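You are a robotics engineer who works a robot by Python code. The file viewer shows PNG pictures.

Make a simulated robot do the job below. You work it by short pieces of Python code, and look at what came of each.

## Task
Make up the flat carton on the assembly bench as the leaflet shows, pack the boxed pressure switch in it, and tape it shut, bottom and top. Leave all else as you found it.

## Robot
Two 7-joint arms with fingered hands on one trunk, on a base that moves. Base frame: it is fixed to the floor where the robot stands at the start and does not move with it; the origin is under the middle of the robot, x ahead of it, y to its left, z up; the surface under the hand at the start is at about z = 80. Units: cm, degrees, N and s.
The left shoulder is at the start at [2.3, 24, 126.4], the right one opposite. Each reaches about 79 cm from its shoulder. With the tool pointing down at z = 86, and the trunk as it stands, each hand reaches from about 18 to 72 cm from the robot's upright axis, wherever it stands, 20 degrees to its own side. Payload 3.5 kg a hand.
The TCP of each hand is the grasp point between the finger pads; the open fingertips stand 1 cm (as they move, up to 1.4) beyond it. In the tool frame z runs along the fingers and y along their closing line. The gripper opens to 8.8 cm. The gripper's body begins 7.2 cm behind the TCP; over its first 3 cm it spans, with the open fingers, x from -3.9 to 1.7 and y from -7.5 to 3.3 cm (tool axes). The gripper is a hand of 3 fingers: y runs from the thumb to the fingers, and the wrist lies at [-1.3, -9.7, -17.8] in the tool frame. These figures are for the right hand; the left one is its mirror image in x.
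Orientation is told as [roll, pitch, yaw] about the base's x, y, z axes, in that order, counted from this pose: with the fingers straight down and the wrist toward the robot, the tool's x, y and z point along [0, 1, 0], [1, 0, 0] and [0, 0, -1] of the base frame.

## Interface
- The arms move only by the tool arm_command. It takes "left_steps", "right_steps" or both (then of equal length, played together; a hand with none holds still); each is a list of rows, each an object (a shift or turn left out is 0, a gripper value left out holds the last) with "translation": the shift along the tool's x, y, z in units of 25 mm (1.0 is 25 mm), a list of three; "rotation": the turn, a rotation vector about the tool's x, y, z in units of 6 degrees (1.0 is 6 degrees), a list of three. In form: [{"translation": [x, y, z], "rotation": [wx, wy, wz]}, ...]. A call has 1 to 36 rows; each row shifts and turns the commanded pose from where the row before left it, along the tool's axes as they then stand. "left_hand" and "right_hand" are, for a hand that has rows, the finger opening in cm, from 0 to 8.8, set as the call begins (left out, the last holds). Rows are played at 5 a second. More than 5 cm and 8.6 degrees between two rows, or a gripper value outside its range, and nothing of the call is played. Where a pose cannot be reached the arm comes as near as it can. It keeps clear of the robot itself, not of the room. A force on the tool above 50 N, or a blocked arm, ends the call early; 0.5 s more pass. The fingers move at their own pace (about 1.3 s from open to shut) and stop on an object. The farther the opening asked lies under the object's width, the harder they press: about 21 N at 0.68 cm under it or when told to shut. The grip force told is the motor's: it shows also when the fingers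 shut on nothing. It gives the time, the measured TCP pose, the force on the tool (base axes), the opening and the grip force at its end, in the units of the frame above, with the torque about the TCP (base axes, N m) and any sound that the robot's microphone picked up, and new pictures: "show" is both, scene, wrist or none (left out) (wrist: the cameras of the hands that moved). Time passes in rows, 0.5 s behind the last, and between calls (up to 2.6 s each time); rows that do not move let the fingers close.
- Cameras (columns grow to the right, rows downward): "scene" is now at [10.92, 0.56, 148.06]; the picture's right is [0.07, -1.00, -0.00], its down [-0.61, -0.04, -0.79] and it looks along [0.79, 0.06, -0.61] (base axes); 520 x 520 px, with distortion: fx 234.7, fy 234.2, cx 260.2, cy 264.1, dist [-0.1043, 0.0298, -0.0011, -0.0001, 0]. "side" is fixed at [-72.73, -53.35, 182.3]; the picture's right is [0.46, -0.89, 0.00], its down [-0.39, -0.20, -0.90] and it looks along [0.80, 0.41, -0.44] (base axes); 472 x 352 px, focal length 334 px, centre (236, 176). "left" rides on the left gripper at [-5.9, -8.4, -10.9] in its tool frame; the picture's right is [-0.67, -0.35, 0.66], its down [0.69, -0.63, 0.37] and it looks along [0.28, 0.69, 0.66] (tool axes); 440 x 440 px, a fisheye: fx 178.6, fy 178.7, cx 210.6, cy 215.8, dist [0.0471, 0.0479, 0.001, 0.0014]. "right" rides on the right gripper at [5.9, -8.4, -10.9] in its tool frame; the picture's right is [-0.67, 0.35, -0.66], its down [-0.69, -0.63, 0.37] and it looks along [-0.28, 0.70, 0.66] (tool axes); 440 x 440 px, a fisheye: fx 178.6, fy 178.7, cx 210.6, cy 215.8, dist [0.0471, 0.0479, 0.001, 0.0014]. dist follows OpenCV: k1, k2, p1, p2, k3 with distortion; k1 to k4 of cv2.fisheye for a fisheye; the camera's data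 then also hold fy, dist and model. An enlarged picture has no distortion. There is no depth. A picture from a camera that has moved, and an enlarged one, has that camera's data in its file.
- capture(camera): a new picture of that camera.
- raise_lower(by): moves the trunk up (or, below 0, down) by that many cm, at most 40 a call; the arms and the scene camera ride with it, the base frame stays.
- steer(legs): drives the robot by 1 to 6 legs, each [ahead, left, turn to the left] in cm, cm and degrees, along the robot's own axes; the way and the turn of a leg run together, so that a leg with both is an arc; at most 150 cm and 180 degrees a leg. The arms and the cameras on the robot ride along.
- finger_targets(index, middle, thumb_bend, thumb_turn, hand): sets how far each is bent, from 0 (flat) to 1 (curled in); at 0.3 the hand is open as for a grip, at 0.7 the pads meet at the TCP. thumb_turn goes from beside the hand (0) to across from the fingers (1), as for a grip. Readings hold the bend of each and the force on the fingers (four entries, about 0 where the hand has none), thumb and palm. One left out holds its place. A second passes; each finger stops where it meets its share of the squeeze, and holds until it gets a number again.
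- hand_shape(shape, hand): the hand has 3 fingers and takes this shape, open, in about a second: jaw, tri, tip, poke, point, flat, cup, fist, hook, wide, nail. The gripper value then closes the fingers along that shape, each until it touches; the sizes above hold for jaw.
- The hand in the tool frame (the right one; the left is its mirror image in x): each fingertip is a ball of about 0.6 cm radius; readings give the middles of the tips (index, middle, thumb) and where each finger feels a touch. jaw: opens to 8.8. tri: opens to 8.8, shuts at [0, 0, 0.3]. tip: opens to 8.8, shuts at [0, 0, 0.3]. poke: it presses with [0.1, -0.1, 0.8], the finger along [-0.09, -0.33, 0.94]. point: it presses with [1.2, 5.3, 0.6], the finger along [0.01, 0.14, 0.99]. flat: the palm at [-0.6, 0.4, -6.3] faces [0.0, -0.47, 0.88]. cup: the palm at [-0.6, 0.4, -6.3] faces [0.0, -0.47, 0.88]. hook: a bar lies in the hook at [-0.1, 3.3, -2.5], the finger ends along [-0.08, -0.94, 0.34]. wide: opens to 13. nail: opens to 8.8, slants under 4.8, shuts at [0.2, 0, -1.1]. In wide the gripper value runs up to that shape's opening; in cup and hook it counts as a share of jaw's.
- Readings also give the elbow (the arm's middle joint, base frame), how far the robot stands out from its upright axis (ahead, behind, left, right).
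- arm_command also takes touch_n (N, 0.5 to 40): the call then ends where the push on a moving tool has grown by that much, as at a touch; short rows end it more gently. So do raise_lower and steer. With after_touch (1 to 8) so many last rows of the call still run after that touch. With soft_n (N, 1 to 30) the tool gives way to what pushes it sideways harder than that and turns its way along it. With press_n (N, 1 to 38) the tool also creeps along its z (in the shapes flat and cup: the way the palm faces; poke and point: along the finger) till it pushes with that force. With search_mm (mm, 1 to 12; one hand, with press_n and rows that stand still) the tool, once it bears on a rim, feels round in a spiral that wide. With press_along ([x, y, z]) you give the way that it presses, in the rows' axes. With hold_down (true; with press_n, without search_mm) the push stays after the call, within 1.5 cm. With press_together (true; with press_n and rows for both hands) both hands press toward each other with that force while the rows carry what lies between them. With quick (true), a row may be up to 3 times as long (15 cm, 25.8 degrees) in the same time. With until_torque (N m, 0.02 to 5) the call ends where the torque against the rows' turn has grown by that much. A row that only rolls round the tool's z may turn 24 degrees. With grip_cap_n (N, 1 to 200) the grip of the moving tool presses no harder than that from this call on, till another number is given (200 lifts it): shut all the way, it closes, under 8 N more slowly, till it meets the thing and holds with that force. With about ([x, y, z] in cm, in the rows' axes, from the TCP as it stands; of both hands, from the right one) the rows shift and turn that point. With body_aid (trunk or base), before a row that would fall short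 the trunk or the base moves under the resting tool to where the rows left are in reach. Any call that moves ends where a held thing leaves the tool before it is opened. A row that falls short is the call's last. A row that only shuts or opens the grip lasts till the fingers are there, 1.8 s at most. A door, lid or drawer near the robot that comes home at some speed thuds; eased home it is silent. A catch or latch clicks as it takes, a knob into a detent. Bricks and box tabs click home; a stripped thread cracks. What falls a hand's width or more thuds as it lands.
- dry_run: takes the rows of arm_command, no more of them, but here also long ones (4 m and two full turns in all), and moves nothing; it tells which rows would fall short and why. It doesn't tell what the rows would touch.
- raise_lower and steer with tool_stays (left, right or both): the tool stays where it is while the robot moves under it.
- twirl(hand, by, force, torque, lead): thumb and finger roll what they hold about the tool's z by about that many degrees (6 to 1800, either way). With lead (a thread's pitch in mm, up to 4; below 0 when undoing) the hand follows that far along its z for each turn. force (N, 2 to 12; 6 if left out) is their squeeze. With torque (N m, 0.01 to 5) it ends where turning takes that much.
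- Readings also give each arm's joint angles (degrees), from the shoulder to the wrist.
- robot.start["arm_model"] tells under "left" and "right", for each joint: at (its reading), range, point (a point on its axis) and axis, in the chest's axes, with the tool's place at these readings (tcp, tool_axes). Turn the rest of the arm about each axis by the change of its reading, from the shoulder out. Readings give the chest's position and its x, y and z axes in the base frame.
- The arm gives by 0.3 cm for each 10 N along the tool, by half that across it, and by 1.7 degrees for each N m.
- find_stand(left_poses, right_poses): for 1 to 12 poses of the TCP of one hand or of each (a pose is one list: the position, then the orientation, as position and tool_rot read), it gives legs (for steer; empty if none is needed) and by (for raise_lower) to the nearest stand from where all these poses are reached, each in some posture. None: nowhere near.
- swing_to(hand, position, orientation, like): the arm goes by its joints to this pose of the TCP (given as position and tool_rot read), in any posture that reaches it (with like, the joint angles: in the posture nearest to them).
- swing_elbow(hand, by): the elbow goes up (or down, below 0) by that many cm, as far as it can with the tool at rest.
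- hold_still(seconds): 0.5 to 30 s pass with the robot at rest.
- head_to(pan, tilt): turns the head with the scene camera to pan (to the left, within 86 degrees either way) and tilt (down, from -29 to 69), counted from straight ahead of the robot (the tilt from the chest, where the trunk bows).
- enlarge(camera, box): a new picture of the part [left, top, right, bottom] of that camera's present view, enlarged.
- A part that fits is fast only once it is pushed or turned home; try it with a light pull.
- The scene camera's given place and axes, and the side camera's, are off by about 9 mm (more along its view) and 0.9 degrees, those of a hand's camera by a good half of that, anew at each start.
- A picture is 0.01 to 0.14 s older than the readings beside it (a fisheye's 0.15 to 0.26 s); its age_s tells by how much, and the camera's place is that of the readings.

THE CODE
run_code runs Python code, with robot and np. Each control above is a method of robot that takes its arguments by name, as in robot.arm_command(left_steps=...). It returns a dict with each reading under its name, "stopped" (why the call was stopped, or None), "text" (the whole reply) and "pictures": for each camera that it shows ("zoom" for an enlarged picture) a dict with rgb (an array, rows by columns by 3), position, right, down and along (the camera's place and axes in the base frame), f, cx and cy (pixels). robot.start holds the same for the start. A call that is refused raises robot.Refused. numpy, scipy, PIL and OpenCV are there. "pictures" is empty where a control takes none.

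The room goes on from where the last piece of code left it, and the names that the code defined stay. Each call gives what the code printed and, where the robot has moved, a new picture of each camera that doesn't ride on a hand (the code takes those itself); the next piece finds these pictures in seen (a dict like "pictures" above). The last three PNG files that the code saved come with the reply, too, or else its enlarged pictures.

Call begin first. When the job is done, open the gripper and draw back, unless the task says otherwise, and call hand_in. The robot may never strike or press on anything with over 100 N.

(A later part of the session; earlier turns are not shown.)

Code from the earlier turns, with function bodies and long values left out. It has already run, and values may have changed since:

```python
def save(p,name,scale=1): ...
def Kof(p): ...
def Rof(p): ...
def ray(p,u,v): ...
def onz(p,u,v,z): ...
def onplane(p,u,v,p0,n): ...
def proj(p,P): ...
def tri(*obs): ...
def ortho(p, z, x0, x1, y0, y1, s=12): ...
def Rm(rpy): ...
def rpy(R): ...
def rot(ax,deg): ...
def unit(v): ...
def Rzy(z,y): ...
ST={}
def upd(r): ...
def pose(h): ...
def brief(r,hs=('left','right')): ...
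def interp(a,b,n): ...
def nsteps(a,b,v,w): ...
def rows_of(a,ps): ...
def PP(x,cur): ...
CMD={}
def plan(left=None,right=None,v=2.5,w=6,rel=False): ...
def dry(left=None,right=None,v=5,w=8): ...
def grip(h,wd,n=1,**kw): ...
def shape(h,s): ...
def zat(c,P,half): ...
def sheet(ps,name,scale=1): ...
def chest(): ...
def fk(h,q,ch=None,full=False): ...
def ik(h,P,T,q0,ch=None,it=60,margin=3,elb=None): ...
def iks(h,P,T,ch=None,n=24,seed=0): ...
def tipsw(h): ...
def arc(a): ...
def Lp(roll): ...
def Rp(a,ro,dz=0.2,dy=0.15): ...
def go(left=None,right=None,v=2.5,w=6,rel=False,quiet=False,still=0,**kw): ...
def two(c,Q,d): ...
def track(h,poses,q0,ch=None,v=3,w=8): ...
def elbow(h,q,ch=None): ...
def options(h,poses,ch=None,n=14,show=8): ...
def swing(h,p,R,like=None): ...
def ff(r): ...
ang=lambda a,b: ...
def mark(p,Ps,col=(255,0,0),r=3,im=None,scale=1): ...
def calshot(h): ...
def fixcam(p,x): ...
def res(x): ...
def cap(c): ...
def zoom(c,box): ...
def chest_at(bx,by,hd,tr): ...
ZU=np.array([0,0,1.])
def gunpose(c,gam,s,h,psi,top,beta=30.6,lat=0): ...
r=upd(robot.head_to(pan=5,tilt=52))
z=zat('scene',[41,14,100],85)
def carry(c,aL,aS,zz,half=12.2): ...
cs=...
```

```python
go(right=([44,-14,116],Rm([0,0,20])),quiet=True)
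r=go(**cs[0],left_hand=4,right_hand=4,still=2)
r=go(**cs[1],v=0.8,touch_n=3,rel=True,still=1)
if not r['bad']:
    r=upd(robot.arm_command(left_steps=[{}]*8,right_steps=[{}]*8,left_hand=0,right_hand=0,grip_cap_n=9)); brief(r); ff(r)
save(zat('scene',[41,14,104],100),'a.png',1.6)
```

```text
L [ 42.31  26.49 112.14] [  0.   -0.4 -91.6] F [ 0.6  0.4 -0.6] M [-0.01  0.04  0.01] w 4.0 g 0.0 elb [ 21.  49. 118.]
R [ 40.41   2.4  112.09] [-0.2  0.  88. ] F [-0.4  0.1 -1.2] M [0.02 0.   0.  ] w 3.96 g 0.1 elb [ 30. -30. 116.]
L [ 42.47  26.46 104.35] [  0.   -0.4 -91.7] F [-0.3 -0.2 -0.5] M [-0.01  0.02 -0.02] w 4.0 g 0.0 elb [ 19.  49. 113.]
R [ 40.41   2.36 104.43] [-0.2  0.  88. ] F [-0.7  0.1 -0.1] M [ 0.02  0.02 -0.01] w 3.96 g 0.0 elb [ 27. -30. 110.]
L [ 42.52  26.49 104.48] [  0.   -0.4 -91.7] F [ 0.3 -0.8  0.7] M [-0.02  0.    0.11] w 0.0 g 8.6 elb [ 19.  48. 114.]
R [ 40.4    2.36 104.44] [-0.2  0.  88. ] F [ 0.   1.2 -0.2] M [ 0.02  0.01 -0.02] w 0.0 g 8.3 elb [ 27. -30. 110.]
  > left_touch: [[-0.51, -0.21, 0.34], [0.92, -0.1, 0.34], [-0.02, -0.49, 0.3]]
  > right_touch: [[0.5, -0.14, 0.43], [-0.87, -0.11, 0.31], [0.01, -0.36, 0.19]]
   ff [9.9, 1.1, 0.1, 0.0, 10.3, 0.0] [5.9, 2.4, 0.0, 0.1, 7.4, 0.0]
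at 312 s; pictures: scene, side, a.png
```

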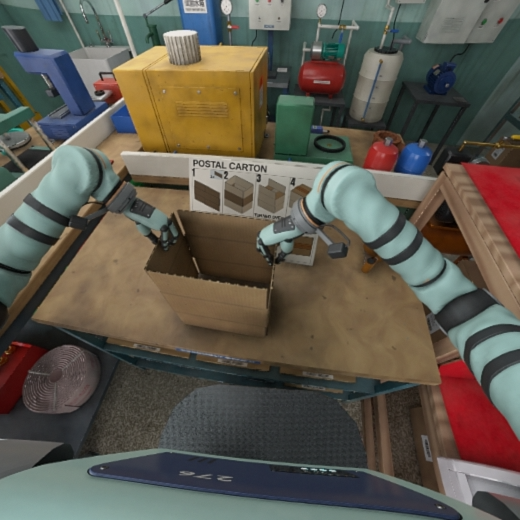

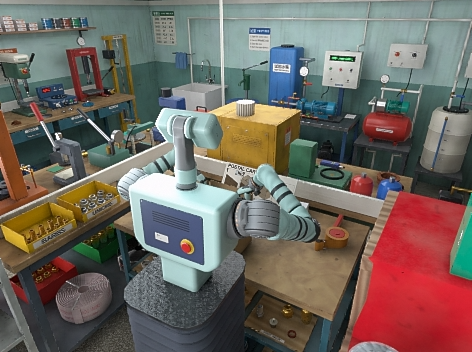

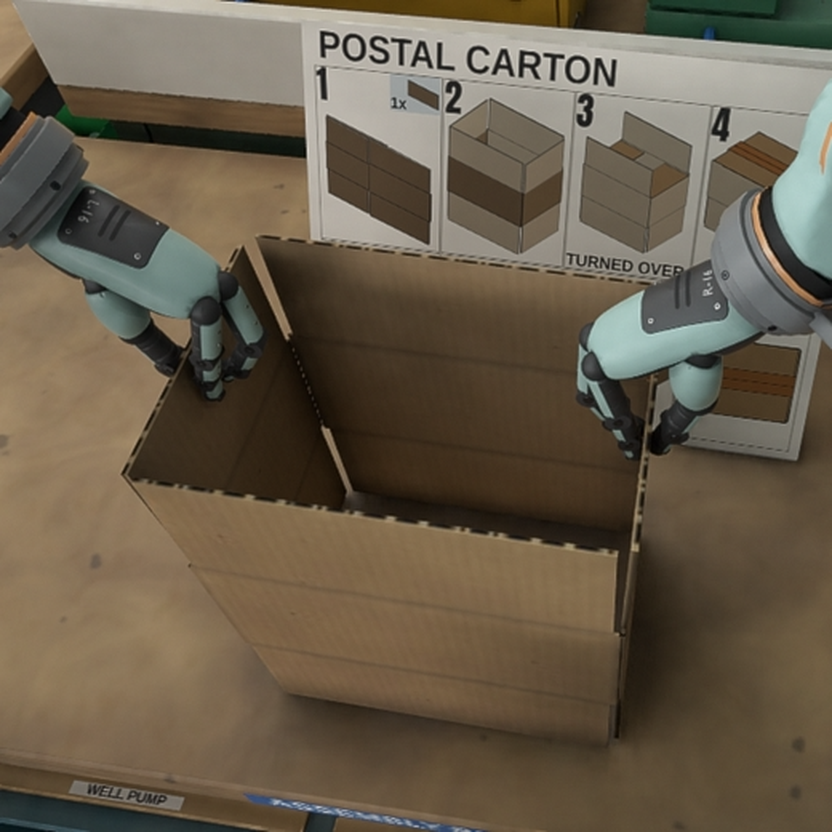

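```python
path=[carry((41.4,14.55),-5,-5,105.8,12.0)]
for f in np.linspace(0,1,9)[1:]:
    a=-5+55*f; path.append(carry((41.4-0.4*f-1.0*np.sin(np.pi*f),14.55-19.55*f),a,a,105.8,12.0))
r=go(left=[s['left'] for s in path],right=[s['right'] for s in path],v=0.9,w=2,rel=True,still=2); ff(r)
z=zat('scene',[41,-5,100],100); ortho(z,108.3,22,60,-24,14,22).save('a.png')
```

```text
L [ 31.72   2.62 105.96] [  0.   -0.1 -40.3] F [ 0.5 -0.8 -0.7] M [-0.05  0.01  0.  ] w 0.0 g 9.2 elb [ 28.  36. 112.]
R [ 50.15 -12.8  105.95] [  0.    0.3 140.2] F [-0.1  0.4 -1. ] M [ 0.04  0.02 -0.05] w 0.0 g 8.8 elb [ 32. -30. 120.]
  > left_touch: [[-0.42, -0.02, 0.42], [0.84, -0.03, 0.21], [-0.07, -0.42, 0.28]]
  > right_touch: [[0.55, -0.01, 0.3], [-0.89, -0.01, 0.29], [-0.01, -0.38, 0.24]]
   ff [7.9, 2.3, 0.0, 0.0, 9.4, 0.0] [6.3, 2.3, 0.1, 0.1, 8.0, 0.0]
at 320 s; pictures: scene, side, a.png
```

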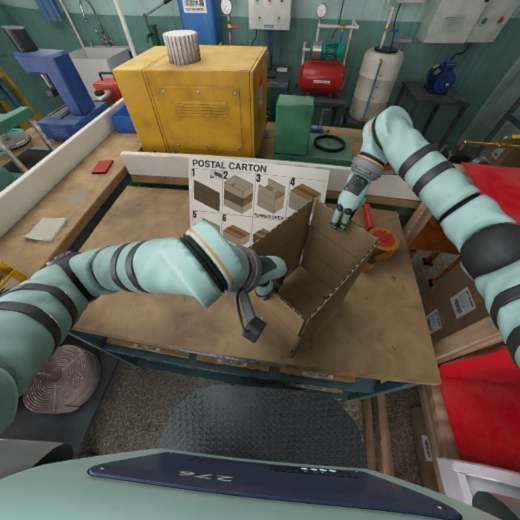

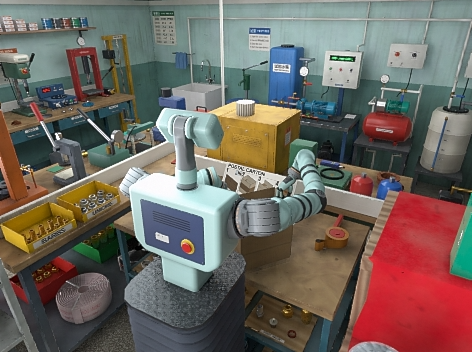

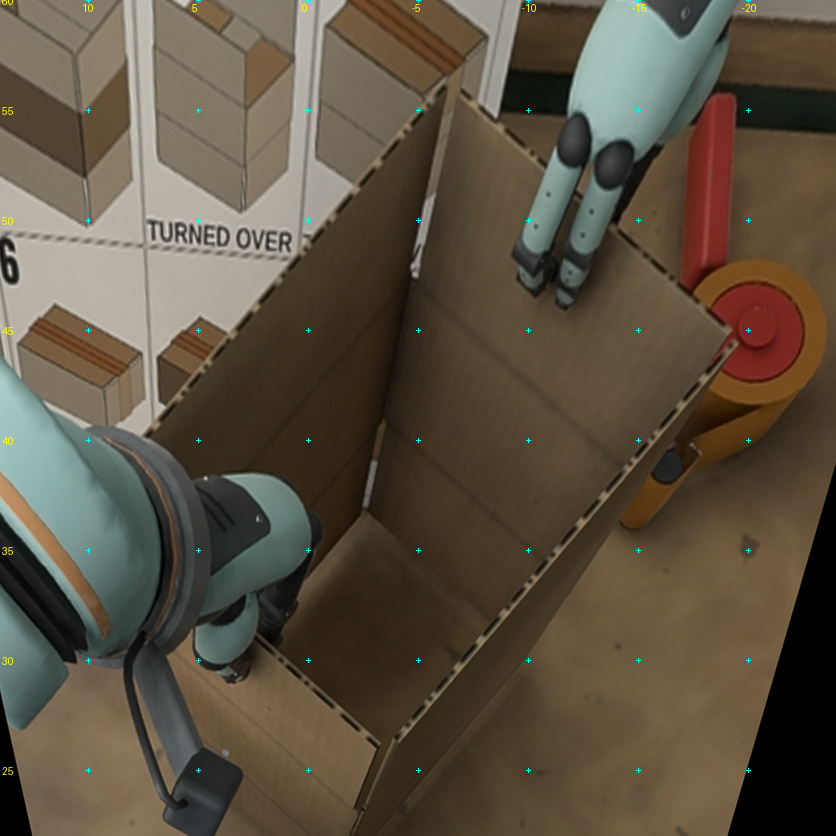

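```python
r=go(**carry((41,-5),50,50,104.3,12.0),v=0.3,rel=True,still=1); ff(r)
r=upd(robot.arm_command(left_steps=[{}]*5,right_steps=[{}]*5,left_hand=3.5,right_hand=3.5,grip_cap_n=200))
r=go(**carry((41,-5),50,50,110,12.0),v=1,quiet=True)
r=go(**carry((41,-5),50,50,110,16.0),v=1,left_hand=0.3,right_hand=0.3,still=3,quiet=True)
z=zat('scene',[41,-5,100],100); ortho(z,106.85,22,60,-24,14,22).save('a.png')
print(ST['left_fingertips'],ST['right_fingertips'])
```

```text
L [ 31.86   2.66 104.42] [  0.   -0.1 -40.3] F [-0.3 -0.6  0.4] M [ 0.   -0.03  0.01] w 0.0 g 9.2 elb [ 27.  36. 111.]
R [ 50.3  -12.71 104.48] [  0.1   0.3 140.2] F [-0.3  0.7 -0.1] M [0.01 0.03 0.01] w 0.0 g 9.2 elb [ 32. -29. 119.]
  > left_touch: [[-0.44, -0.06, 0.41], [0.86, 0.02, 0.23], [-0.04, -0.41, 0.33]]
  > right_touch: [[0.43, -0.04, 0.3], [-0.91, -0.14, 0.29], [0.05, -0.4, 0.24]]
   ff [8.0, 2.1, 0.0, 0.1, 9.4, 0.0] [6.3, 2.2, 0.0, 0.1, 7.8, 0.1]
L [ 30.06   4.28 110.07] [  0.1   0.  -39.7] F [0.8 0.7 0.1] M [-0.03 -0.04 -0.01] w 0.96 g 0.2 elb [ 30.  37. 116.]
R [ 51.56 -13.98 109.74] [ -0.6   0.  139.6] F [ 0.3  0.7 -0.7] M [0.03 0.   0.01] w 0.95 g 0.0 elb [ 33. -29. 123.]
  > right hand out of reach, approached as far as the arm can: row 3 (row 3: joint 5 at its end (1 is at the shoulder); short by 0.6 cm and 0.0 degrees)
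  !! off target left 1.66 0.3
  !! off target right 2.16 0.7
[[-0.51, 1.21, 0.28], [0.88, 1.02, 0.34], [-0.04, -1.28, 0.29]] [[0.53, 0.81, 0.47], [-0.83, 1.24, 0.26], [0.0, -1.33, 0.37]]
at 327 s; pictures: scene, side, a.png
```

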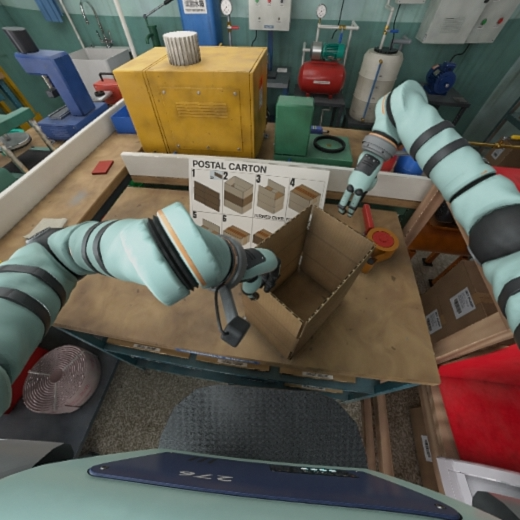

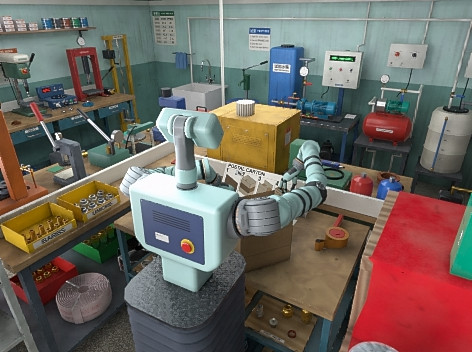

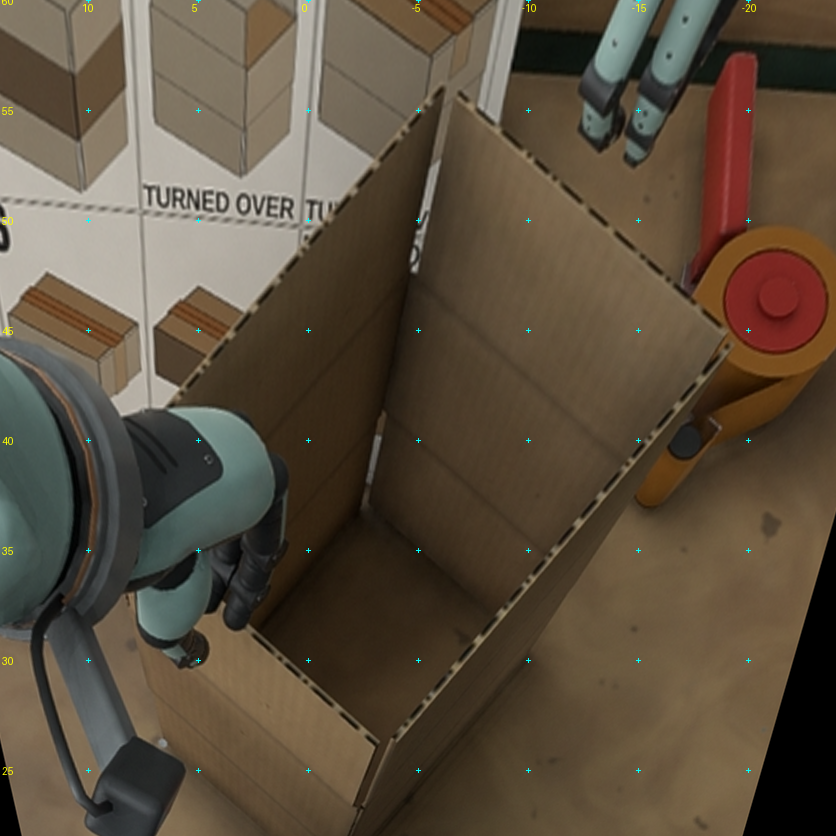

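```python
class Box:
    def __init__(s,c,gam,top):
        s.c=np.array([c[0],c[1],top],float); s.gam=gam; s.top=top
        s.t=np.array([-np.cos(np.radians(gam)),np.sin(np.radians(gam)),0]); s.n=np.cross(s.t,ZU)
    def P(s,a,b,h): return s.c+a*s.t+b*s.n+h*ZU
    def loc(s,p): d=np.array(p)-s.c; return np.array([d@s.t,d@s.n,d[...,2]]).T
BX=Box((40.9,-5.1),40,98.65)
def shortfold(B,th,yl=0,yr=-22,r=6.0,lat=2.5,back=0):
    a=np.radians(th); inn=r*np.sin(a)-0.85*np.cos(a)-0.6-back; up=r*np.cos(a)+0.85*np.sin(a)+0.3-0.45
    return dict(left=(B.P(12.05-inn,lat,up),Rm([0,0,-B.gam+yl])),right=(B.P(-12.05+inn,lat,up),Rm([0,0,180-B.gam+yr])))
def upz(d,dz): return {h:(p+[0,0,dz],R) for h,(p,R) in d.items()}
def lists(ds): return {h:[d[h] for d in ds] for h in ds[0]}
s0=shortfold(BX,0,back=1.6)
dry(**lists([upz(s0,4.5),s0]+[shortfold(BX,a) for a in range(0,106,15)]))
```

```text
every row is in reach
left fingertips at the last pose, as now bent (base frame): [[37.9, -0.2, 97.4], [38.7, 1.0, 97.3], [36.6, 1.6, 97.4]]
right fingertips at the last pose, as now bent (base frame): [[46.8, -7.0, 97.5], [47.9, -6.2, 97.6], [48.1, -8.6, 97.6]]
at 327 s; pictures: scene, side
```

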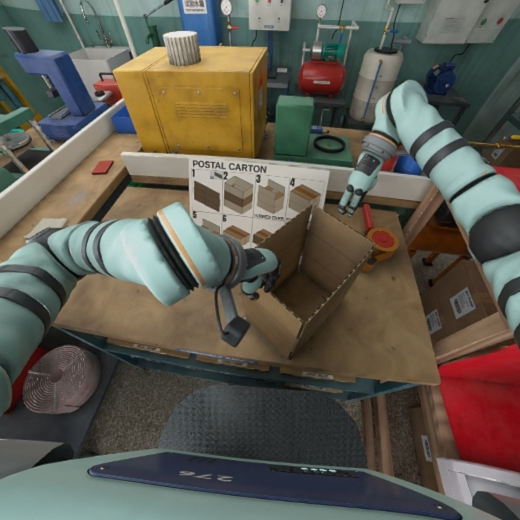

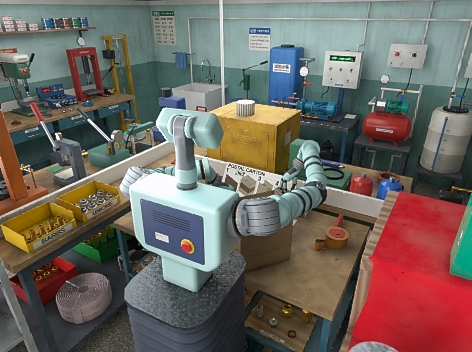

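```python
r=go(**lists([upz(s0,4.5),s0]),v=1,left_hand=0,right_hand=0,grip_cap_n=8,still=2); ff(r)
for a in (10,25,45):
    r=go(**shortfold(BX,a),v=0.5,rel=True,still=1); ff(r)
    if r['bad']: break
save(zat('scene',[41,-5,100],100),'a.png',1.8)
```

```text
L [ 31.06   6.49 104.48] [  0.1   0.  -40.2] F [ 0.7  0.3 -0.1] M [0.03 0.01 0.  ] w 0.0 g 8.1 elb [ 24.  39. 110.]
R [ 54.12 -12.85 104.63] [  0.4   0.1 118. ] F [-0.2 -0.9  0.8] M [0.04 0.04 0.06] w 0.0 g 8.2 elb [ 32. -29. 119.]
  > left_touch: [-, [1.14, 3.34, -2.39], -]
  > right_touch: [-, [-0.71, 3.32, -2.26], -]
   ff [0.0, 0.6, 0.0, 0.0, 0.0, 0.0] [0.0, 0.2, 0.0, 0.1, 0.0, 0.0]
L [ 32.88   4.71 104.51] [  0.1  -0.1 -40.2] F [-2.9  1.3  1.9] M [ 0.01 -0.1   0.08] w 0.0 g 7.9 elb [ 25.  37. 110.]
R [ 52.11 -11.3  104.67] [  0.3   0.1 118. ] F [ 2.4 -1.4  1.1] M [ 0.04  0.09 -0.06] w 0.0 g 8.3 elb [ 31. -30. 118.]
  > left_touch: [-, [1.03, 3.13, -1.98], -]
  > right_touch: [-, [-0.77, 2.95, -1.93], -]
   ff [0.0, 2.9, 0.0, 0.1, 0.0, 0.1] [0.1, 2.9, 0.1, 0.0, 0.0, 0.0]
L [ 33.95   3.69 104.22] [  0.1  -0.1 -40.2] F [-3.1  2.1  0.9] M [-0.04 -0.06  0.04] w 0.0 g 8.0 elb [ 26.  37. 109.]
R [ 50.86 -10.24 104.48] [  0.4   0.1 117.9] F [ 3.  -1.6  0. ] M [ 0.    0.08 -0.07] w 0.0 g 8.2 elb [ 31. -31. 117.]
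  > left_touch: [-, [0.97, 2.8, -1.71], -]
  > right_touch: [-, [-0.66, 2.66, -1.57], -]
   ff [0.0, 3.2, 0.1, 0.0, 0.1, 0.0] [0.0, 3.2, 0.0, 0.0, 0.0, 0.0]
L [ 35.41   2.56 103.34] [  0.1   0.  -40.2] F [-3.2  2.7  2. ] M [-0.01  0.    0.02] w 0.0 g 8.1 elb [ 26.  35. 109.]
R [ 49.45  -8.94 103.52] [  0.3   0.2 118. ] F [ 1.9 -3.3  2. ] M [-0.02  0.01 -0.01] w 0.0 g 7.8 elb [ 30. -31. 116.]
  > left_touch: [-, [0.99, 1.54, -0.15], -]
  > right_touch: [-, [-0.7, 1.68, -0.14], -]
   ff [0.0, 2.4, 0.0, 0.1, 0.0, 0.0] [0.1, 0.9, 0.0, 0.0, 0.1, 0.0]
at 335 s; pictures: scene, side, a.png
```

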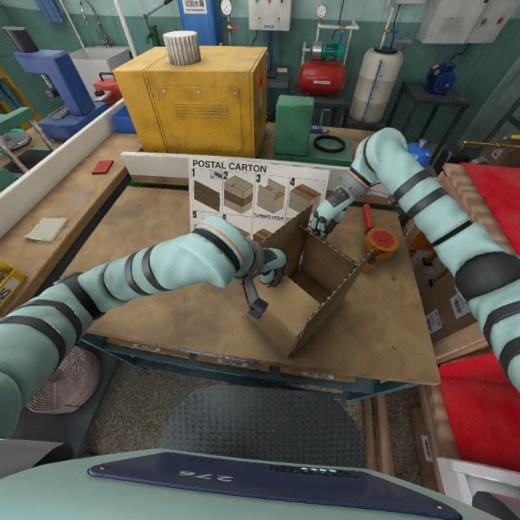

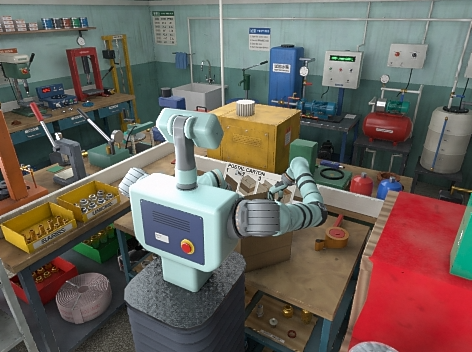

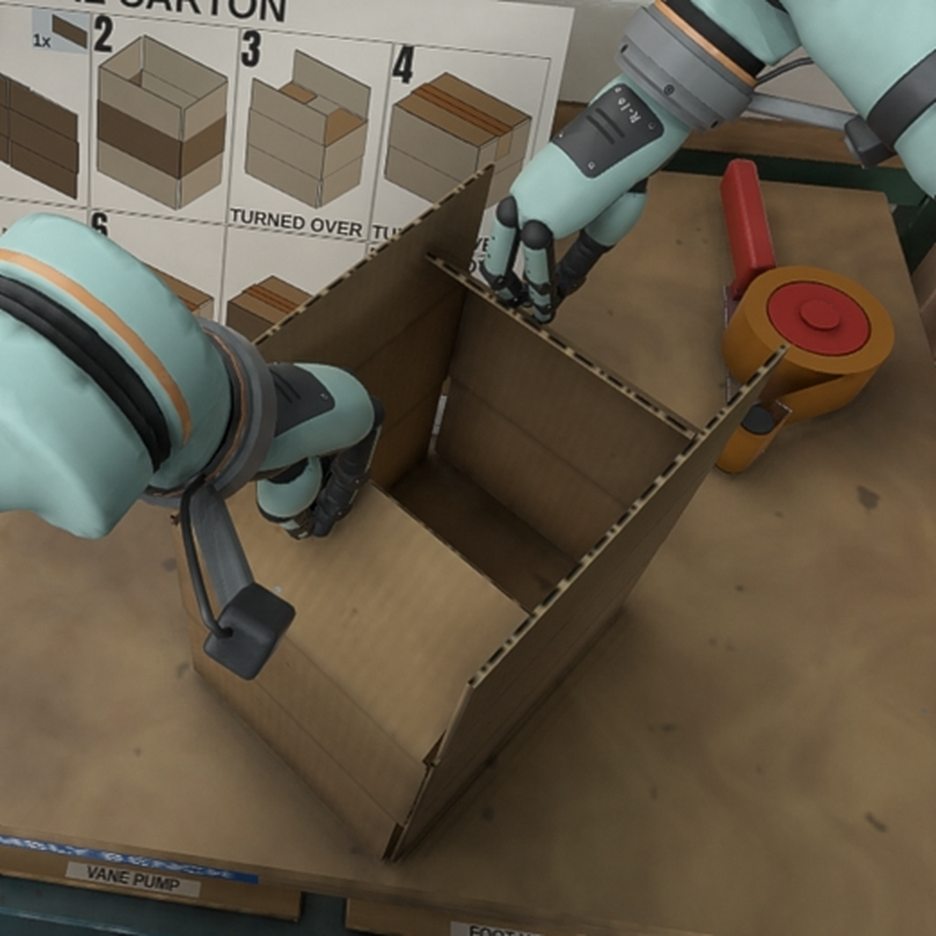

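```python
for a in (60,75,88,98,106):
    r=go(**shortfold(BX,a),v=0.5,rel=True,still=1); ff(r)
    if r['bad'] or max(r['left_force'][2],r['right_force'][2])>9: break
a1=zat('scene',[41,-5,100],100)
d_=shortfold(BX,a)
for dz in (1.5,3,4.5):
    r=go(**upz(d_,dz),v=0.5,rel=True,still=1,quiet=True); print(dz); ff(r)
r=go(**upz(d_,14),v=1.5,rel=True,quiet=True)
sheet([a1,zat('scene',[41,-5,100],100)],'a.png',1.5)
```

```text
L [ 36.21   1.86 102.38] [  0.1   0.1 -40.2] F [-2.8  2.2  2.3] M [ 0.    0.   -0.02] w 0.0 g 7.3 elb [ 26.  35. 108.]
R [ 48.5   -8.4  102.56] [  0.3   0.2 118. ] F [ 3.1 -2.5  2.5] M [-0.05  0.    0.03] w 0.0 g 7.8 elb [ 30. -31. 115.]
   ff [0.0, 0.1, 0.0, 0.0, 0.1, 0.0] [0.1, 0.0, 0.0, 0.0, 0.1, 0.1]
L [ 36.95   1.19 100.97] [  0.    0.  -40.4] F [-2.1  2.1  3.2] M [0.03 0.04 0.02] w 0.0 g 7.7 elb [ 25.  34. 107.]
R [ 47.83  -7.8  101.08] [  0.3   0.2 118.1] F [ 1.7 -2.4  2.9] M [-0.01  0.01  0.03] w 0.0 g 8.3 elb [ 29. -31. 114.]
   ff [0.0, 0.1, 0.0, 0.1, 0.0, 0.0] [0.1, 0.1, 0.0, 0.1, 0.1, 0.0]
L [37.43  0.87 99.69] [  0.    0.  -40.4] F [-1.6  0.   3.6] M [-0.02  0.02 -0.02] w 0.0 g 8.4 elb [ 25.  34. 107.]
R [47.53 -7.59 99.77] [  0.3   0.2 118. ] F [ 0.9 -0.6  4.3] M [-0.04 -0.01 -0.01] w 0.0 g 8.4 elb [ 29. -31. 113.]
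   ff [0.0, 0.0, 0.0, 0.0, 0.0, 0.1] [0.0, 0.0, 0.0, 0.0, 0.0, 0.1]
L [37.38  0.92 98.56] [  0.    0.  -40.3] F [-1.3  1.1  4.8] M [-0.02  0.01  0.  ] w 0.0 g 7.6 elb [ 24.  34. 106.]
R [47.5  -7.51 98.8 ] [  0.3   0.2 118. ] F [ 0.4 -0.5  3.7] M [-0.04 -0.03  0.01] w 0.0 g 7.5 elb [ 29. -30. 113.]
   ff [0.1, 0.0, 0.0, 0.0, 0.0, 0.0] [0.0, 0.0, 0.0, 0.0, 0.1, 0.1]
L [37.28  0.96 97.91] [  0.1  -0.1 -40.4] F [-0.7  0.1  3.6] M [ 0.03  0.04 -0.01] w 0.0 g 7.6 elb [ 24.  34. 106.]
R [47.54 -7.47 97.93] [  0.3   0.2 118. ] F [ 0.5 -0.2  4.6] M [ 0.01 -0.02  0.01] w 0.0 g 7.9 elb [ 29. -31. 113.]
   ff [0.0, 0.1, 0.0, 0.1, 0.0, 0.1] [0.1, 0.1, 0.1, 0.0, 0.0, 0.0]
1.5
   ff [0.0, 0.1, 0.1, 0.1, 0.0, 0.0] [0.1, 0.0, 0.1, 0.0, 0.0, 0.0]
3
   ff [0.1, 0.0, 0.0, 0.1, 0.0, 0.0] [0.0, 0.0, 0.0, 0.0, 0.1, 0.0]
4.5
   ff [0.0, 0.1, 0.0, 0.1, 0.0, 0.0] [0.0, 0.0, 0.0, 0.0, 0.0, 0.1]
at 345 s; pictures: scene, side, a.png
```

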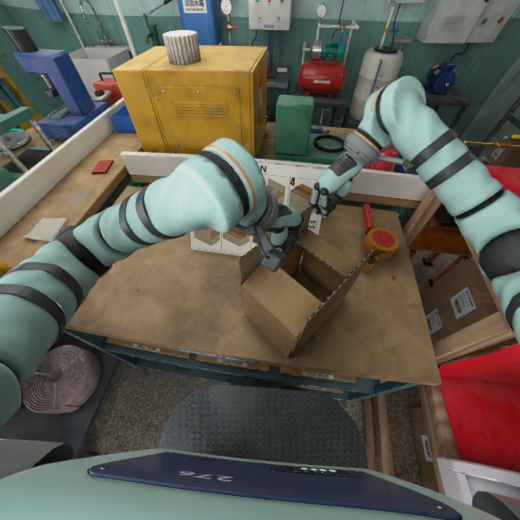

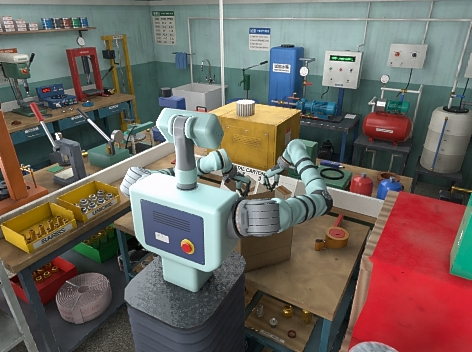

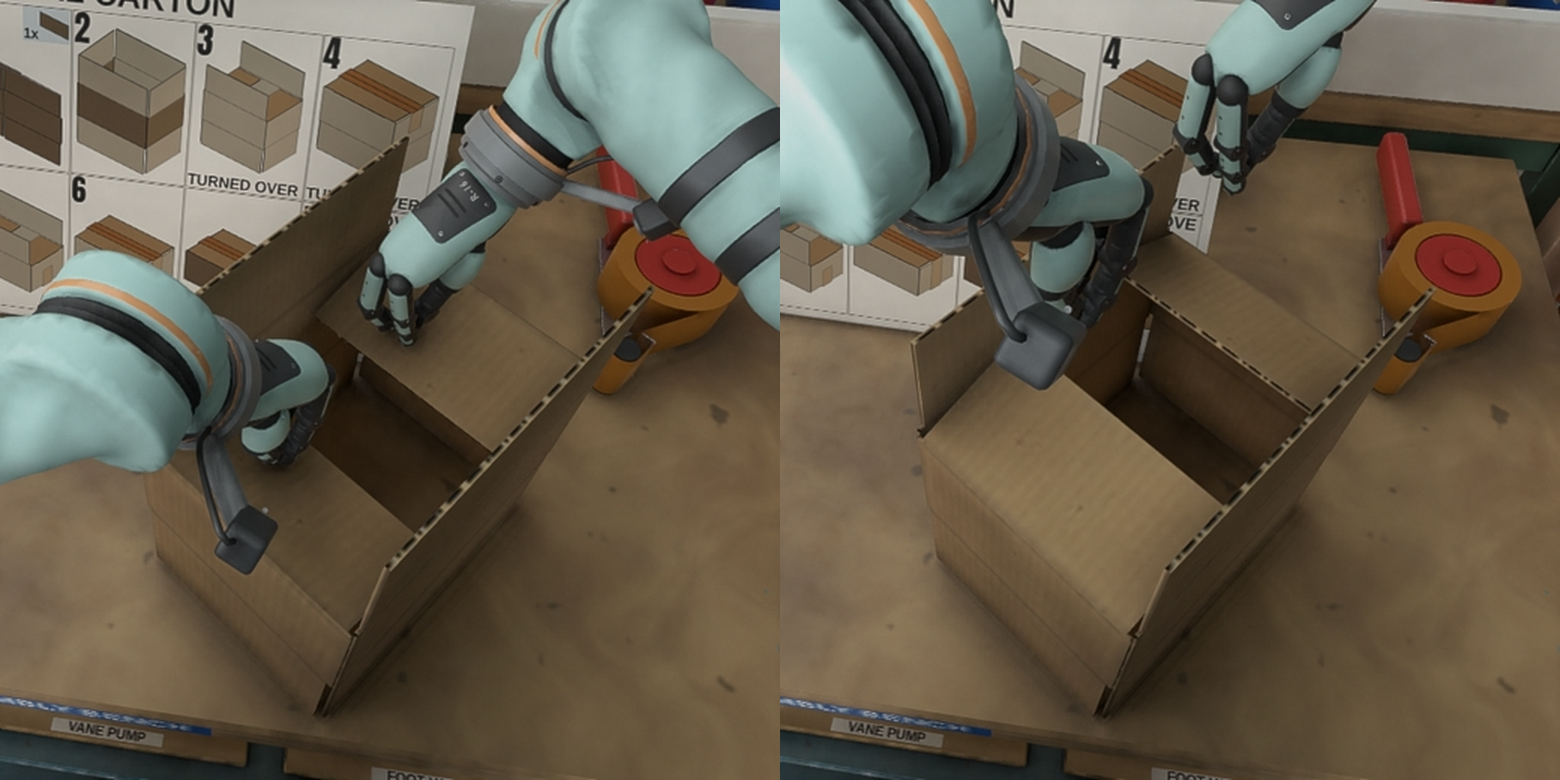

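```python
z=zat('scene',[41,-5,100],100)
f1=BX.loc(onplane(z,(1127-780)/1.5,279/1.5,BX.P(0,7.95,0),BX.n)); print(f1)
h1=BX.loc(onplane(z,(1170-780)/1.5,236/1.5,BX.P(0,7.95,0),BX.n)); print(h1)
print(np.degrees(np.arctan2(f1[0]-h1[0],f1[2]-h1[2])), np.hypot(f1[0]-h1[0],f1[2]-h1[2]))
print('near hinge corner',BX.loc(onplane(z,(922-780)/1.5,436/1.5,BX.P(0,8.1,0),BX.n)),'long top corner',BX.loc(onplane(z,(914-780)/1.5,341/1.5,BX.P(0,8.3,0),BX.n)))
def wire(p,B,scale=1.5,H=18.7,L=12.2,W=8.45,im=None):
    pts=[B.P(a*L,b*W,h) for a in(-1,1) for b in(-1,1) for h in (0,-H)]
    return mark(p,pts,scale=scale,r=3,im=im)
wire(z,BX,2).save('a.png')
```

```text
[-7.06  7.95 -0.75]
[-11.74   7.95   0.06]
99.85982931727035 4.746023298115305
near hinge corner [12.25  8.1   0.96] long top corner [11.82  8.3   9.87]
at 345 s; pictures: a.png
```

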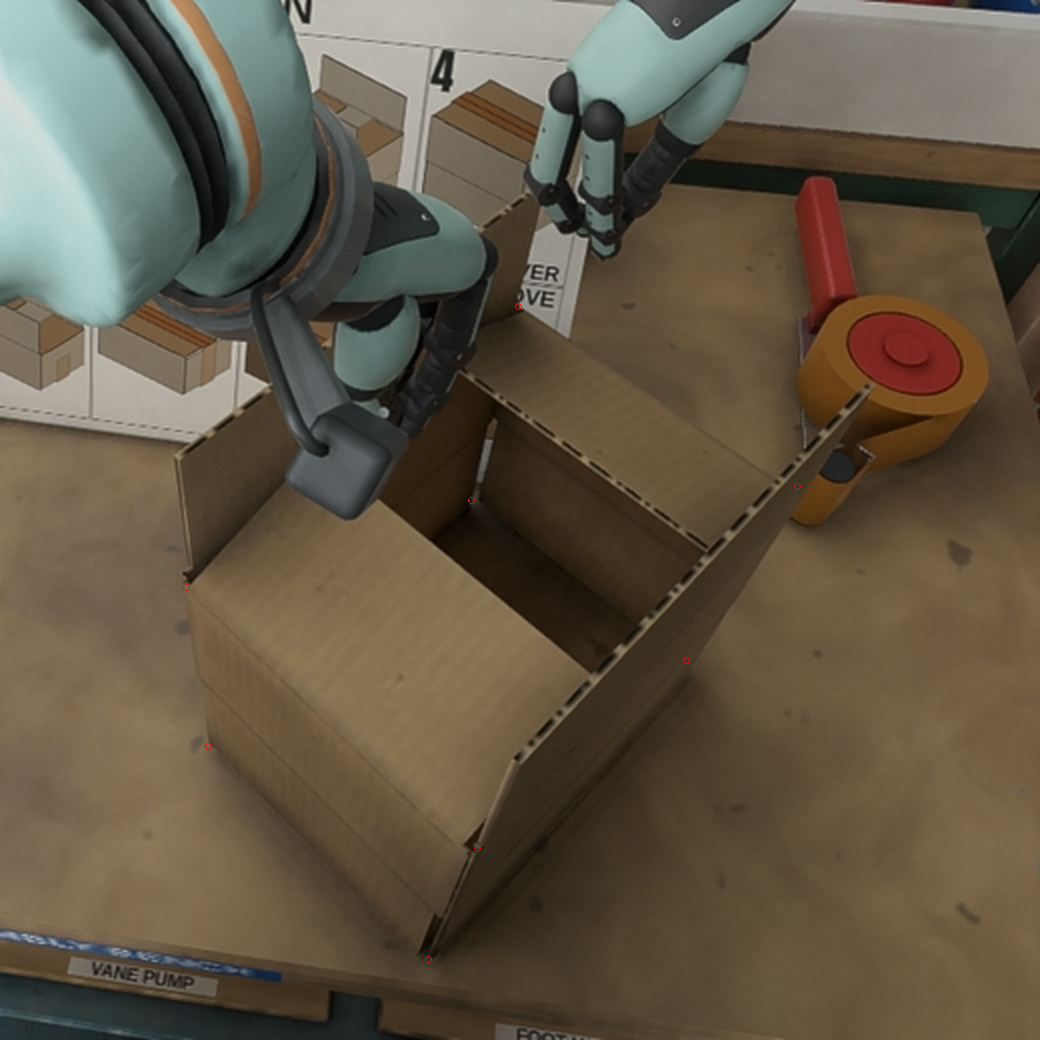

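```python
def flapang(p,u,v,B,kind,sgn,R=8.5,hh=None):
    o,d=ray(p,u,v); best=[]
    for k in np.arange(10,120,0.02):
        a,b,h=B.loc(o+k*d)
        inn=(12.05-sgn*a) if kind=='s' else (8.3-sgn*b); up=h-((-0.45 if kind=='s' else -0.15) if hh is None else hh)
        best.append((np.hypot(inn,up)-R,np.degrees(np.arctan2(inn,up))))
    e=np.array(best); i=np.where(np.sign(e[:-1,0])!=np.sign(e[1:,0]))[0]
    return np.round(e[i,1],1)
print(flapang(z,590/2,462/2,BX,'s',-1),flapang(z,480/2,580/2,BX,'s',1))
```

```text
[  67.  -173.2] [59.  62.9]
at 345 s; pictures: none, as the robot has not moved
```

```python
def sf(B,th,**k):
    d=shortfold(B,th,**k); d['left']=(d['left'][0]-1.0*B.n,d['left'][1]); return d
r=go(**lists([upz(sf(BX,60),3),sf(BX,62)]),v=1.2,rel=True,quiet=True)
for a in (85,104,112,119):
    r=go(**sf(BX,a),v=0.5,rel=True,still=1); ff(r)
    if r['bad'] or max(r['left_force'][2],r['right_force'][2])>9: break
r=go(**lists([sf(BX,100),upz(sf(BX,100),5)]),v=0.8,rel=True,quiet=True)
r=go(**lists([upz(sf(BX,100),14),upz(sf(BX,0,back=3),8)])  if False else lists([upz(sf(BX,100),14)]),v=1.5,rel=True,quiet=True)
go(left=([34,24,116],Rm([0,0,-90])),right=([44,-22,116],Rm([0,0,60])),quiet=True)
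z=zat('scene',[41,-5,100],100); wire(z,BX,2).save('a.png')
```

```text
L [36.54  0.25 99.85] [  0.    0.2 -40.2] F [-0.8  0.5  2.9] M [ 0.02 -0.02  0.  ] w 0.0 g 7.8 elb [ 25.  34. 107.]
R [ 47.54  -7.55 100.05] [  0.4   0.2 118. ] F [ 0.9 -1.4  1.7] M [-0.02 -0.01 -0.02] w 0.0 g 8.1 elb [ 29. -30. 113.]
   ff [0.0, 0.0, 0.0, 0.0, 0.1, 0.0] [0.1, 0.0, 0.1, 0.1, 0.0, 0.0]
L [36.65  0.27 97.87] [  0.    0.1 -40.2] F [-0.6  0.4  4. ] M [ 0.02 -0.02 -0.01] w 0.0 g 7.7 elb [ 24.  34. 106.]
R [47.44 -7.44 98.06] [  0.3   0.2 118. ] F [0.2 0.8 3.4] M [-0.05  0.    0.  ] w 0.0 g 8.2 elb [ 29. -30. 112.]
   ff [0.0, 0.0, 0.1, 0.0, 0.1, 0.0] [0.0, 0.0, 0.0, 0.1, 0.0, 0.0]
L [36.45  0.29 97.14] [  0.    0.1 -40.2] F [-0.8 -0.7  3.6] M [0.03 0.05 0.  ] w 0.0 g 7.9 elb [ 24.  34. 106.]
R [47.51 -7.57 97.29] [  0.3   0.1 118.1] F [-0.4  0.5  3.4] M [ 0.   -0.01  0.  ] w 0.0 g 8.3 elb [ 29. -30. 112.]
   ff [0.1, 0.0, 0.1, 0.0, 0.0, 0.0] [0.0, 0.0, 0.0, 0.1, 0.0, 0.0]
L [36.47  0.39 96.44] [  0.    0.1 -40.2] F [ 0.6 -0.4  4. ] M [ 0.    0.   -0.02] w 0.0 g 5.1 elb [ 23.  34. 105.]
R [47.65 -7.77 96.65] [  0.3   0.1 118. ] F [-0.2  0.9  2.9] M [0.04 0.   0.01] w 0.0 g 8.0 elb [ 28. -30. 112.]
   ff [0.1, 0.1, 0.0, 0.0, 0.0, 0.0] [0.0, 0.1, 0.0, 0.0, 0.0, 0.0]
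at 359 s; pictures: scene, side, a.png
```

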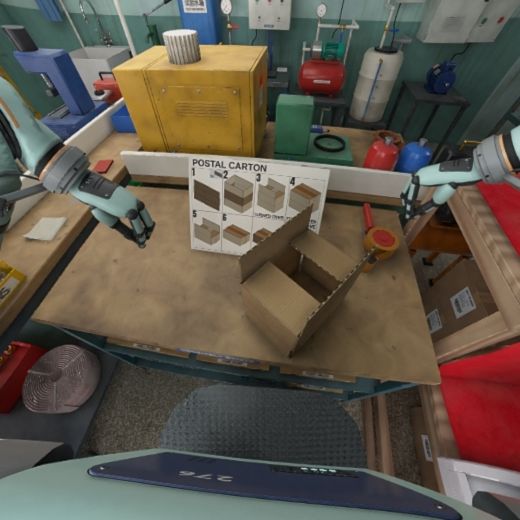

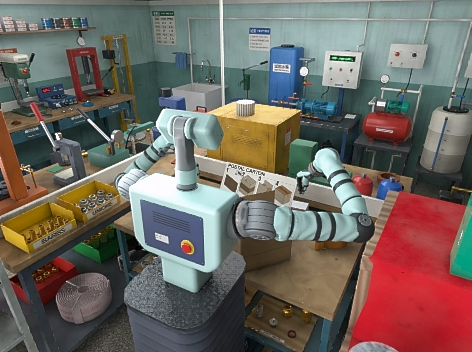

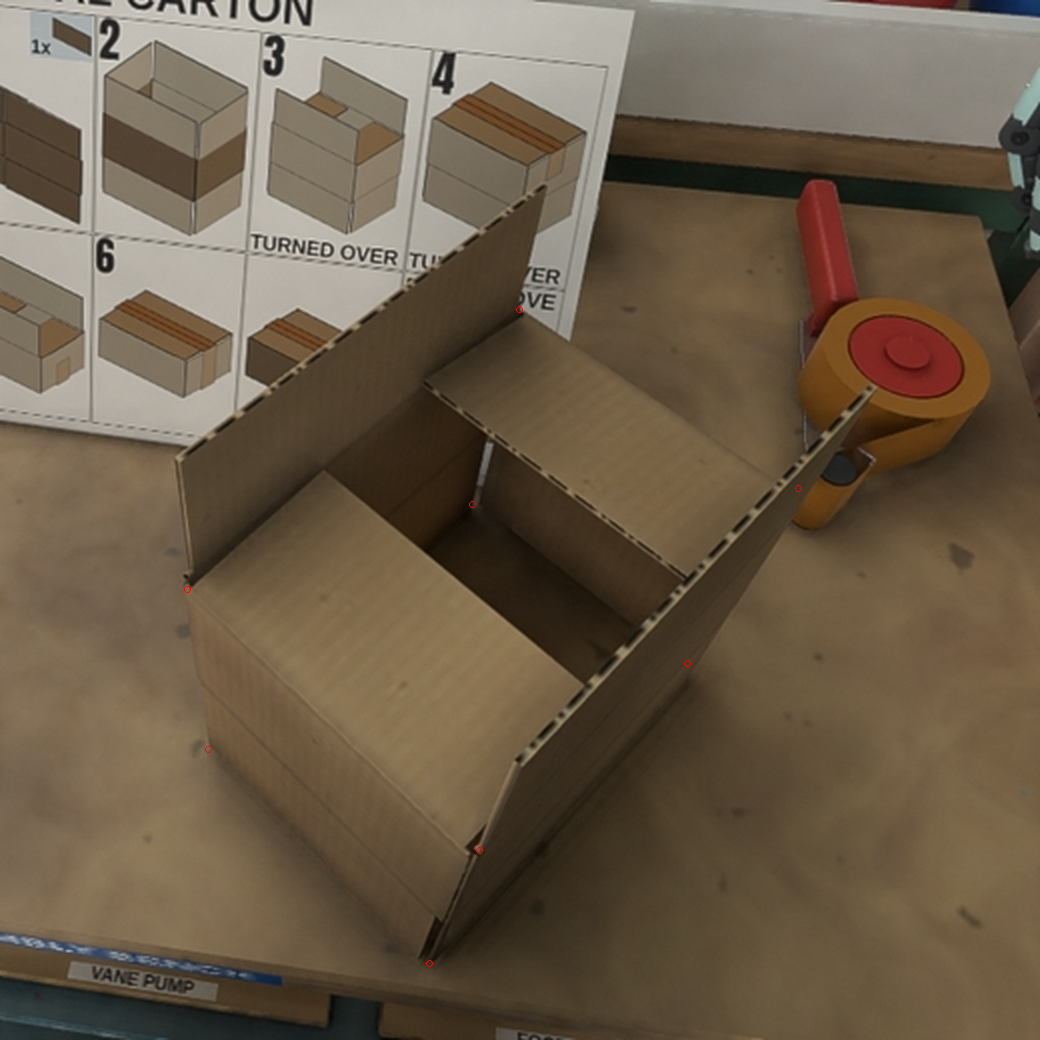

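```python
print(flapang(z,560/2,483/2,BX,'s',-1),flapang(z,450/2,575/2,BX,'s',1))
r=upd(robot.raise_lower(by=-7,tool_stays='both')); CMD.clear(); print(r['chest position'])
def longfold(B,th,tau=None,r=5.6,al=1.0,back=0):
    a=np.radians(th); tau=np.radians(12+13*min(th,90)/90 if tau is None else tau); out={}
    for h,sg in(('left',1),('right',-1)):
        inw=-sg*B.n; R=Rzy(-np.cos(tau)*ZU+np.sin(tau)*inw,inw)
        u=np.sin(a)*inw+np.cos(a)*ZU; nr=-np.cos(a)*inw+np.sin(a)*ZU
        off=min((R@np.array([0,y,0.3]))@nr for y in(0.6,-0.7))
        out[h]=(B.P(al,sg*8.3,-0.15)+r*u+(0.85-off+back)*nr,R)
    return out
l0=longfold(BX,0,back=2.2)
dry(**lists([upz(l0,7),l0]+[longfold(BX,a) for a in range(0,91,15)]))
```

```text
[ 79.9 171. ] [40.4 82.5]
[0.03, 2.09, 119.2]
right hand would fall short: row 6, 7, 8 (row 6: joint 4 at its end (1 is at the shoulder); short by 1.9 cm and 2.0 degrees; another posture of the arm reaches the last pose; with body_aid the robot looks for a place from which the rows are in reach)
left fingertips at the last pose, as now bent (base frame): [[41.1, -2.6, 99.7], [42.5, -3.1, 99.5], [41.8, -2.5, 99.7]]
right fingertips at the last pose, as now bent (base frame): [[38.3, -6.1, 99.6], [39.4, -7.0, 99.6], [38.6, -6.9, 99.5]]
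at 364 s; pictures: scene, side
```

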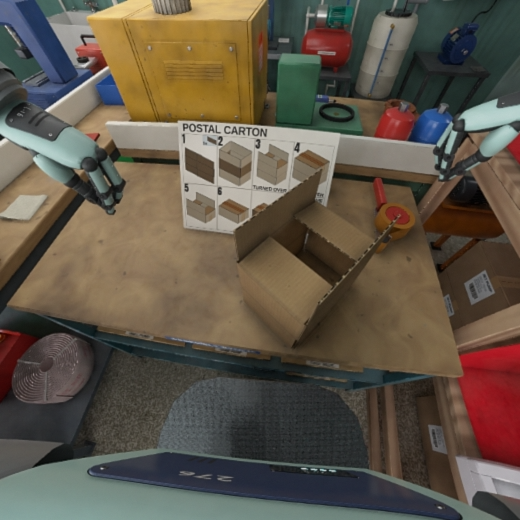

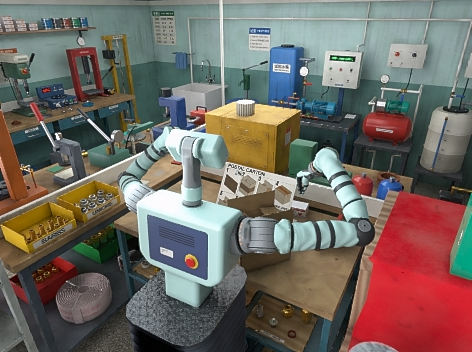

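```python
def longfold(B,th,tau=None,r=5.6,al=1.0,back=0,yr=40,yl=0):
    a=np.radians(th); tau=(12+13*min(th,90)/90 if tau is None else tau); out={}
    for h,sg,yy in(('left',1,yl),('right',-1,yr)):
        inw=-sg*B.n; R=rot(np.cross(-ZU,inw),tau)@rot('z',yy)@Rzy(-ZU,inw)
        u=np.sin(a)*inw+np.cos(a)*ZU; nr=-np.cos(a)*inw+np.sin(a)*ZU
        off=min((R@np.array(q))@nr for q in([-0.5*sg,0.6,0.3],[0.9*sg,0.6,0.3],[0,-0.7,0.3]))
        out[h]=(B.P(al,sg*8.3,-0.15)+r*u+(0.85-off+back)*nr,R)
    return out
l0=longfold(BX,0,back=2.2)
dry(**lists([upz(l0,7),l0]+[longfold(BX,a) for a in range(0,91,15)]))
print(ST['left_joint angles'],ST['right_joint angles'])
```

```text
every row is in reach
left fingertips at the last pose, as now bent (base frame): [[41.1, -2.6, 99.7], [42.5, -3.1, 99.5], [41.8, -2.5, 99.7]]
right fingertips at the last pose, as now bent (base frame): [[38.2, -6.4, 99.3], [39.5, -6.5, 99.7], [38.8, -6.8, 99.5]]
[49.8, 65.5, -1.3, 121.6, 160.3, -122.3, 20.5] [58.5, 75.2, -19.4, 110.0, 136.1, -99.8, 19.8]
at 366 s; pictures: scene, side
```

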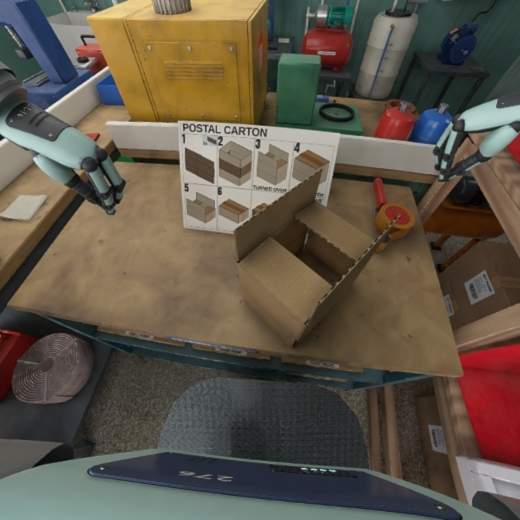

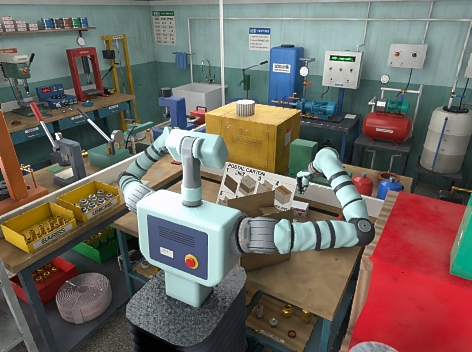

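```python
r=go(**upz(l0,7),v=2,still=1)
r=go(**l0,v=1,rel=True,still=1,touch_n=3)
for a in (8,20,35,50):
    if r['bad']: break
    r=go(**longfold(BX,a),v=0.5,rel=True,still=1)
z=zat('scene',[41,-5,98],110); wire(z,BX,1.8).save('a.png')
```

```text
L [ 47.9    4.68 110.95] [   0.1  -12.2 -129.8] F [-0.3 -0.3 -0.5] M [0.03 0.01 0.03] w 0.0 g 8.4 elb [ 35.  28. 114.]
R [ 32.27 -14.14 111.05] [-7.8 -8.7 90.3] F [-0.1  0.9 -0.6] M [-0.02 -0.04 -0.03] w 0.0 g 8.3 elb [ 19. -48. 112.]
L [ 47.85   4.61 103.86] [   0.   -12.2 -129.9] F [-0.6  0.   0. ] M [ 0.02 -0.01  0.02] w 0.0 g 8.5 elb [ 34.  28. 110.]
R [ 32.26 -14.13 104.11] [-7.8 -8.8 90.2] F [ 0.  -0.5 -0.5] M [ 0.01  0.   -0.03] w 0.0 g 7.8 elb [ 16. -47. 107.]
L [ 45.91   2.58 104.04] [  -0.1  -13.5 -129.7] F [ 2.3  2.7 -0.3] M [-0.02  0.09  0.03] w 0.0 g 8.3 elb [ 33.  27. 108.]
R [ 34.25 -11.73 104.17] [-8.5 -9.7 90.5] F [-2.3 -2.6 -0.7] M [ 0.07 -0.07 -0.01] w 0.0 g 8.3 elb [ 19. -45. 106.]
  > left_touch: [-, [0.84, 3.23, -2.23], -]
  > right_touch: [-, [-1.53, 3.13, -2.22], -]
L [ 45.4    1.84 104.15] [  -0.3  -15.5 -129.7] F [9.1 8.6 2. ] M [-0.21  0.2   0.13] w 0.0 g 7.8 elb [ 33.  27. 108.]
R [ 34.92 -10.97 104.25] [ -9.8 -11.6  90.7] F [-10.1  -9.3   1.3] M [ 0.17 -0.11  0.01] w 0.0 g 7.9 elb [ 19. -44. 105.]
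  > left_touch: [-, [0.92, 2.72, -1.94], -]
  > right_touch: [-, [-1.32, 1.17, -0.49], -]
L [ 44.99   1.12 104.2 ] [  -0.1  -18.4 -129.1] F [31.7 30.6  7.7] M [-0.59  0.53  0.28] w 0.0 g 7.4 elb [ 33.  26. 107.]
R [ 35.35  -9.95 104.21] [-11.9 -13.8  91.6] F [-32.5 -31.    6.4] M [ 0.57 -0.4   0.14] w 0.0 g 7.9 elb [ 19. -44. 104.]
  > left_touch: [[-0.09, -0.09, 0.15], [0.96, 2.25, -1.85], -]
  > right_touch: [[0.21, -0.02, 0.76], [-1.19, 1.78, -2.04], -]
  !! off target left 1.16 1.6
  !! off target right 0.8 1.1
STOPPED: stopped in row 2 (right hand): the force on the tool passed its limit at 53 N (the readings are from after the stop); the commanded pose is now the measured one
L [ 45.19   1.4  104.26] [  -0.5  -19.  -128.6] F [ 9.5 10.5  2.8] M [-0.05  0.1   0.03] w 0.0 g 7.8 elb [ 33.  27. 107.]
R [ 35.34  -9.99 104.22] [-12.  -14.2  91.8] F [-10.1 -10.4   0.3] M [ 0.13 -0.1  -0.03] w 0.0 g 7.5 elb [ 19. -44. 104.]
  > left_touch: [-, [0.93, 1.98, -1.14], -]
  > right_touch: [-, [-1.23, 1.02, -0.9], -]
at 382 s; hardest force stop 53 N; pictures: scene, side, a.png
```

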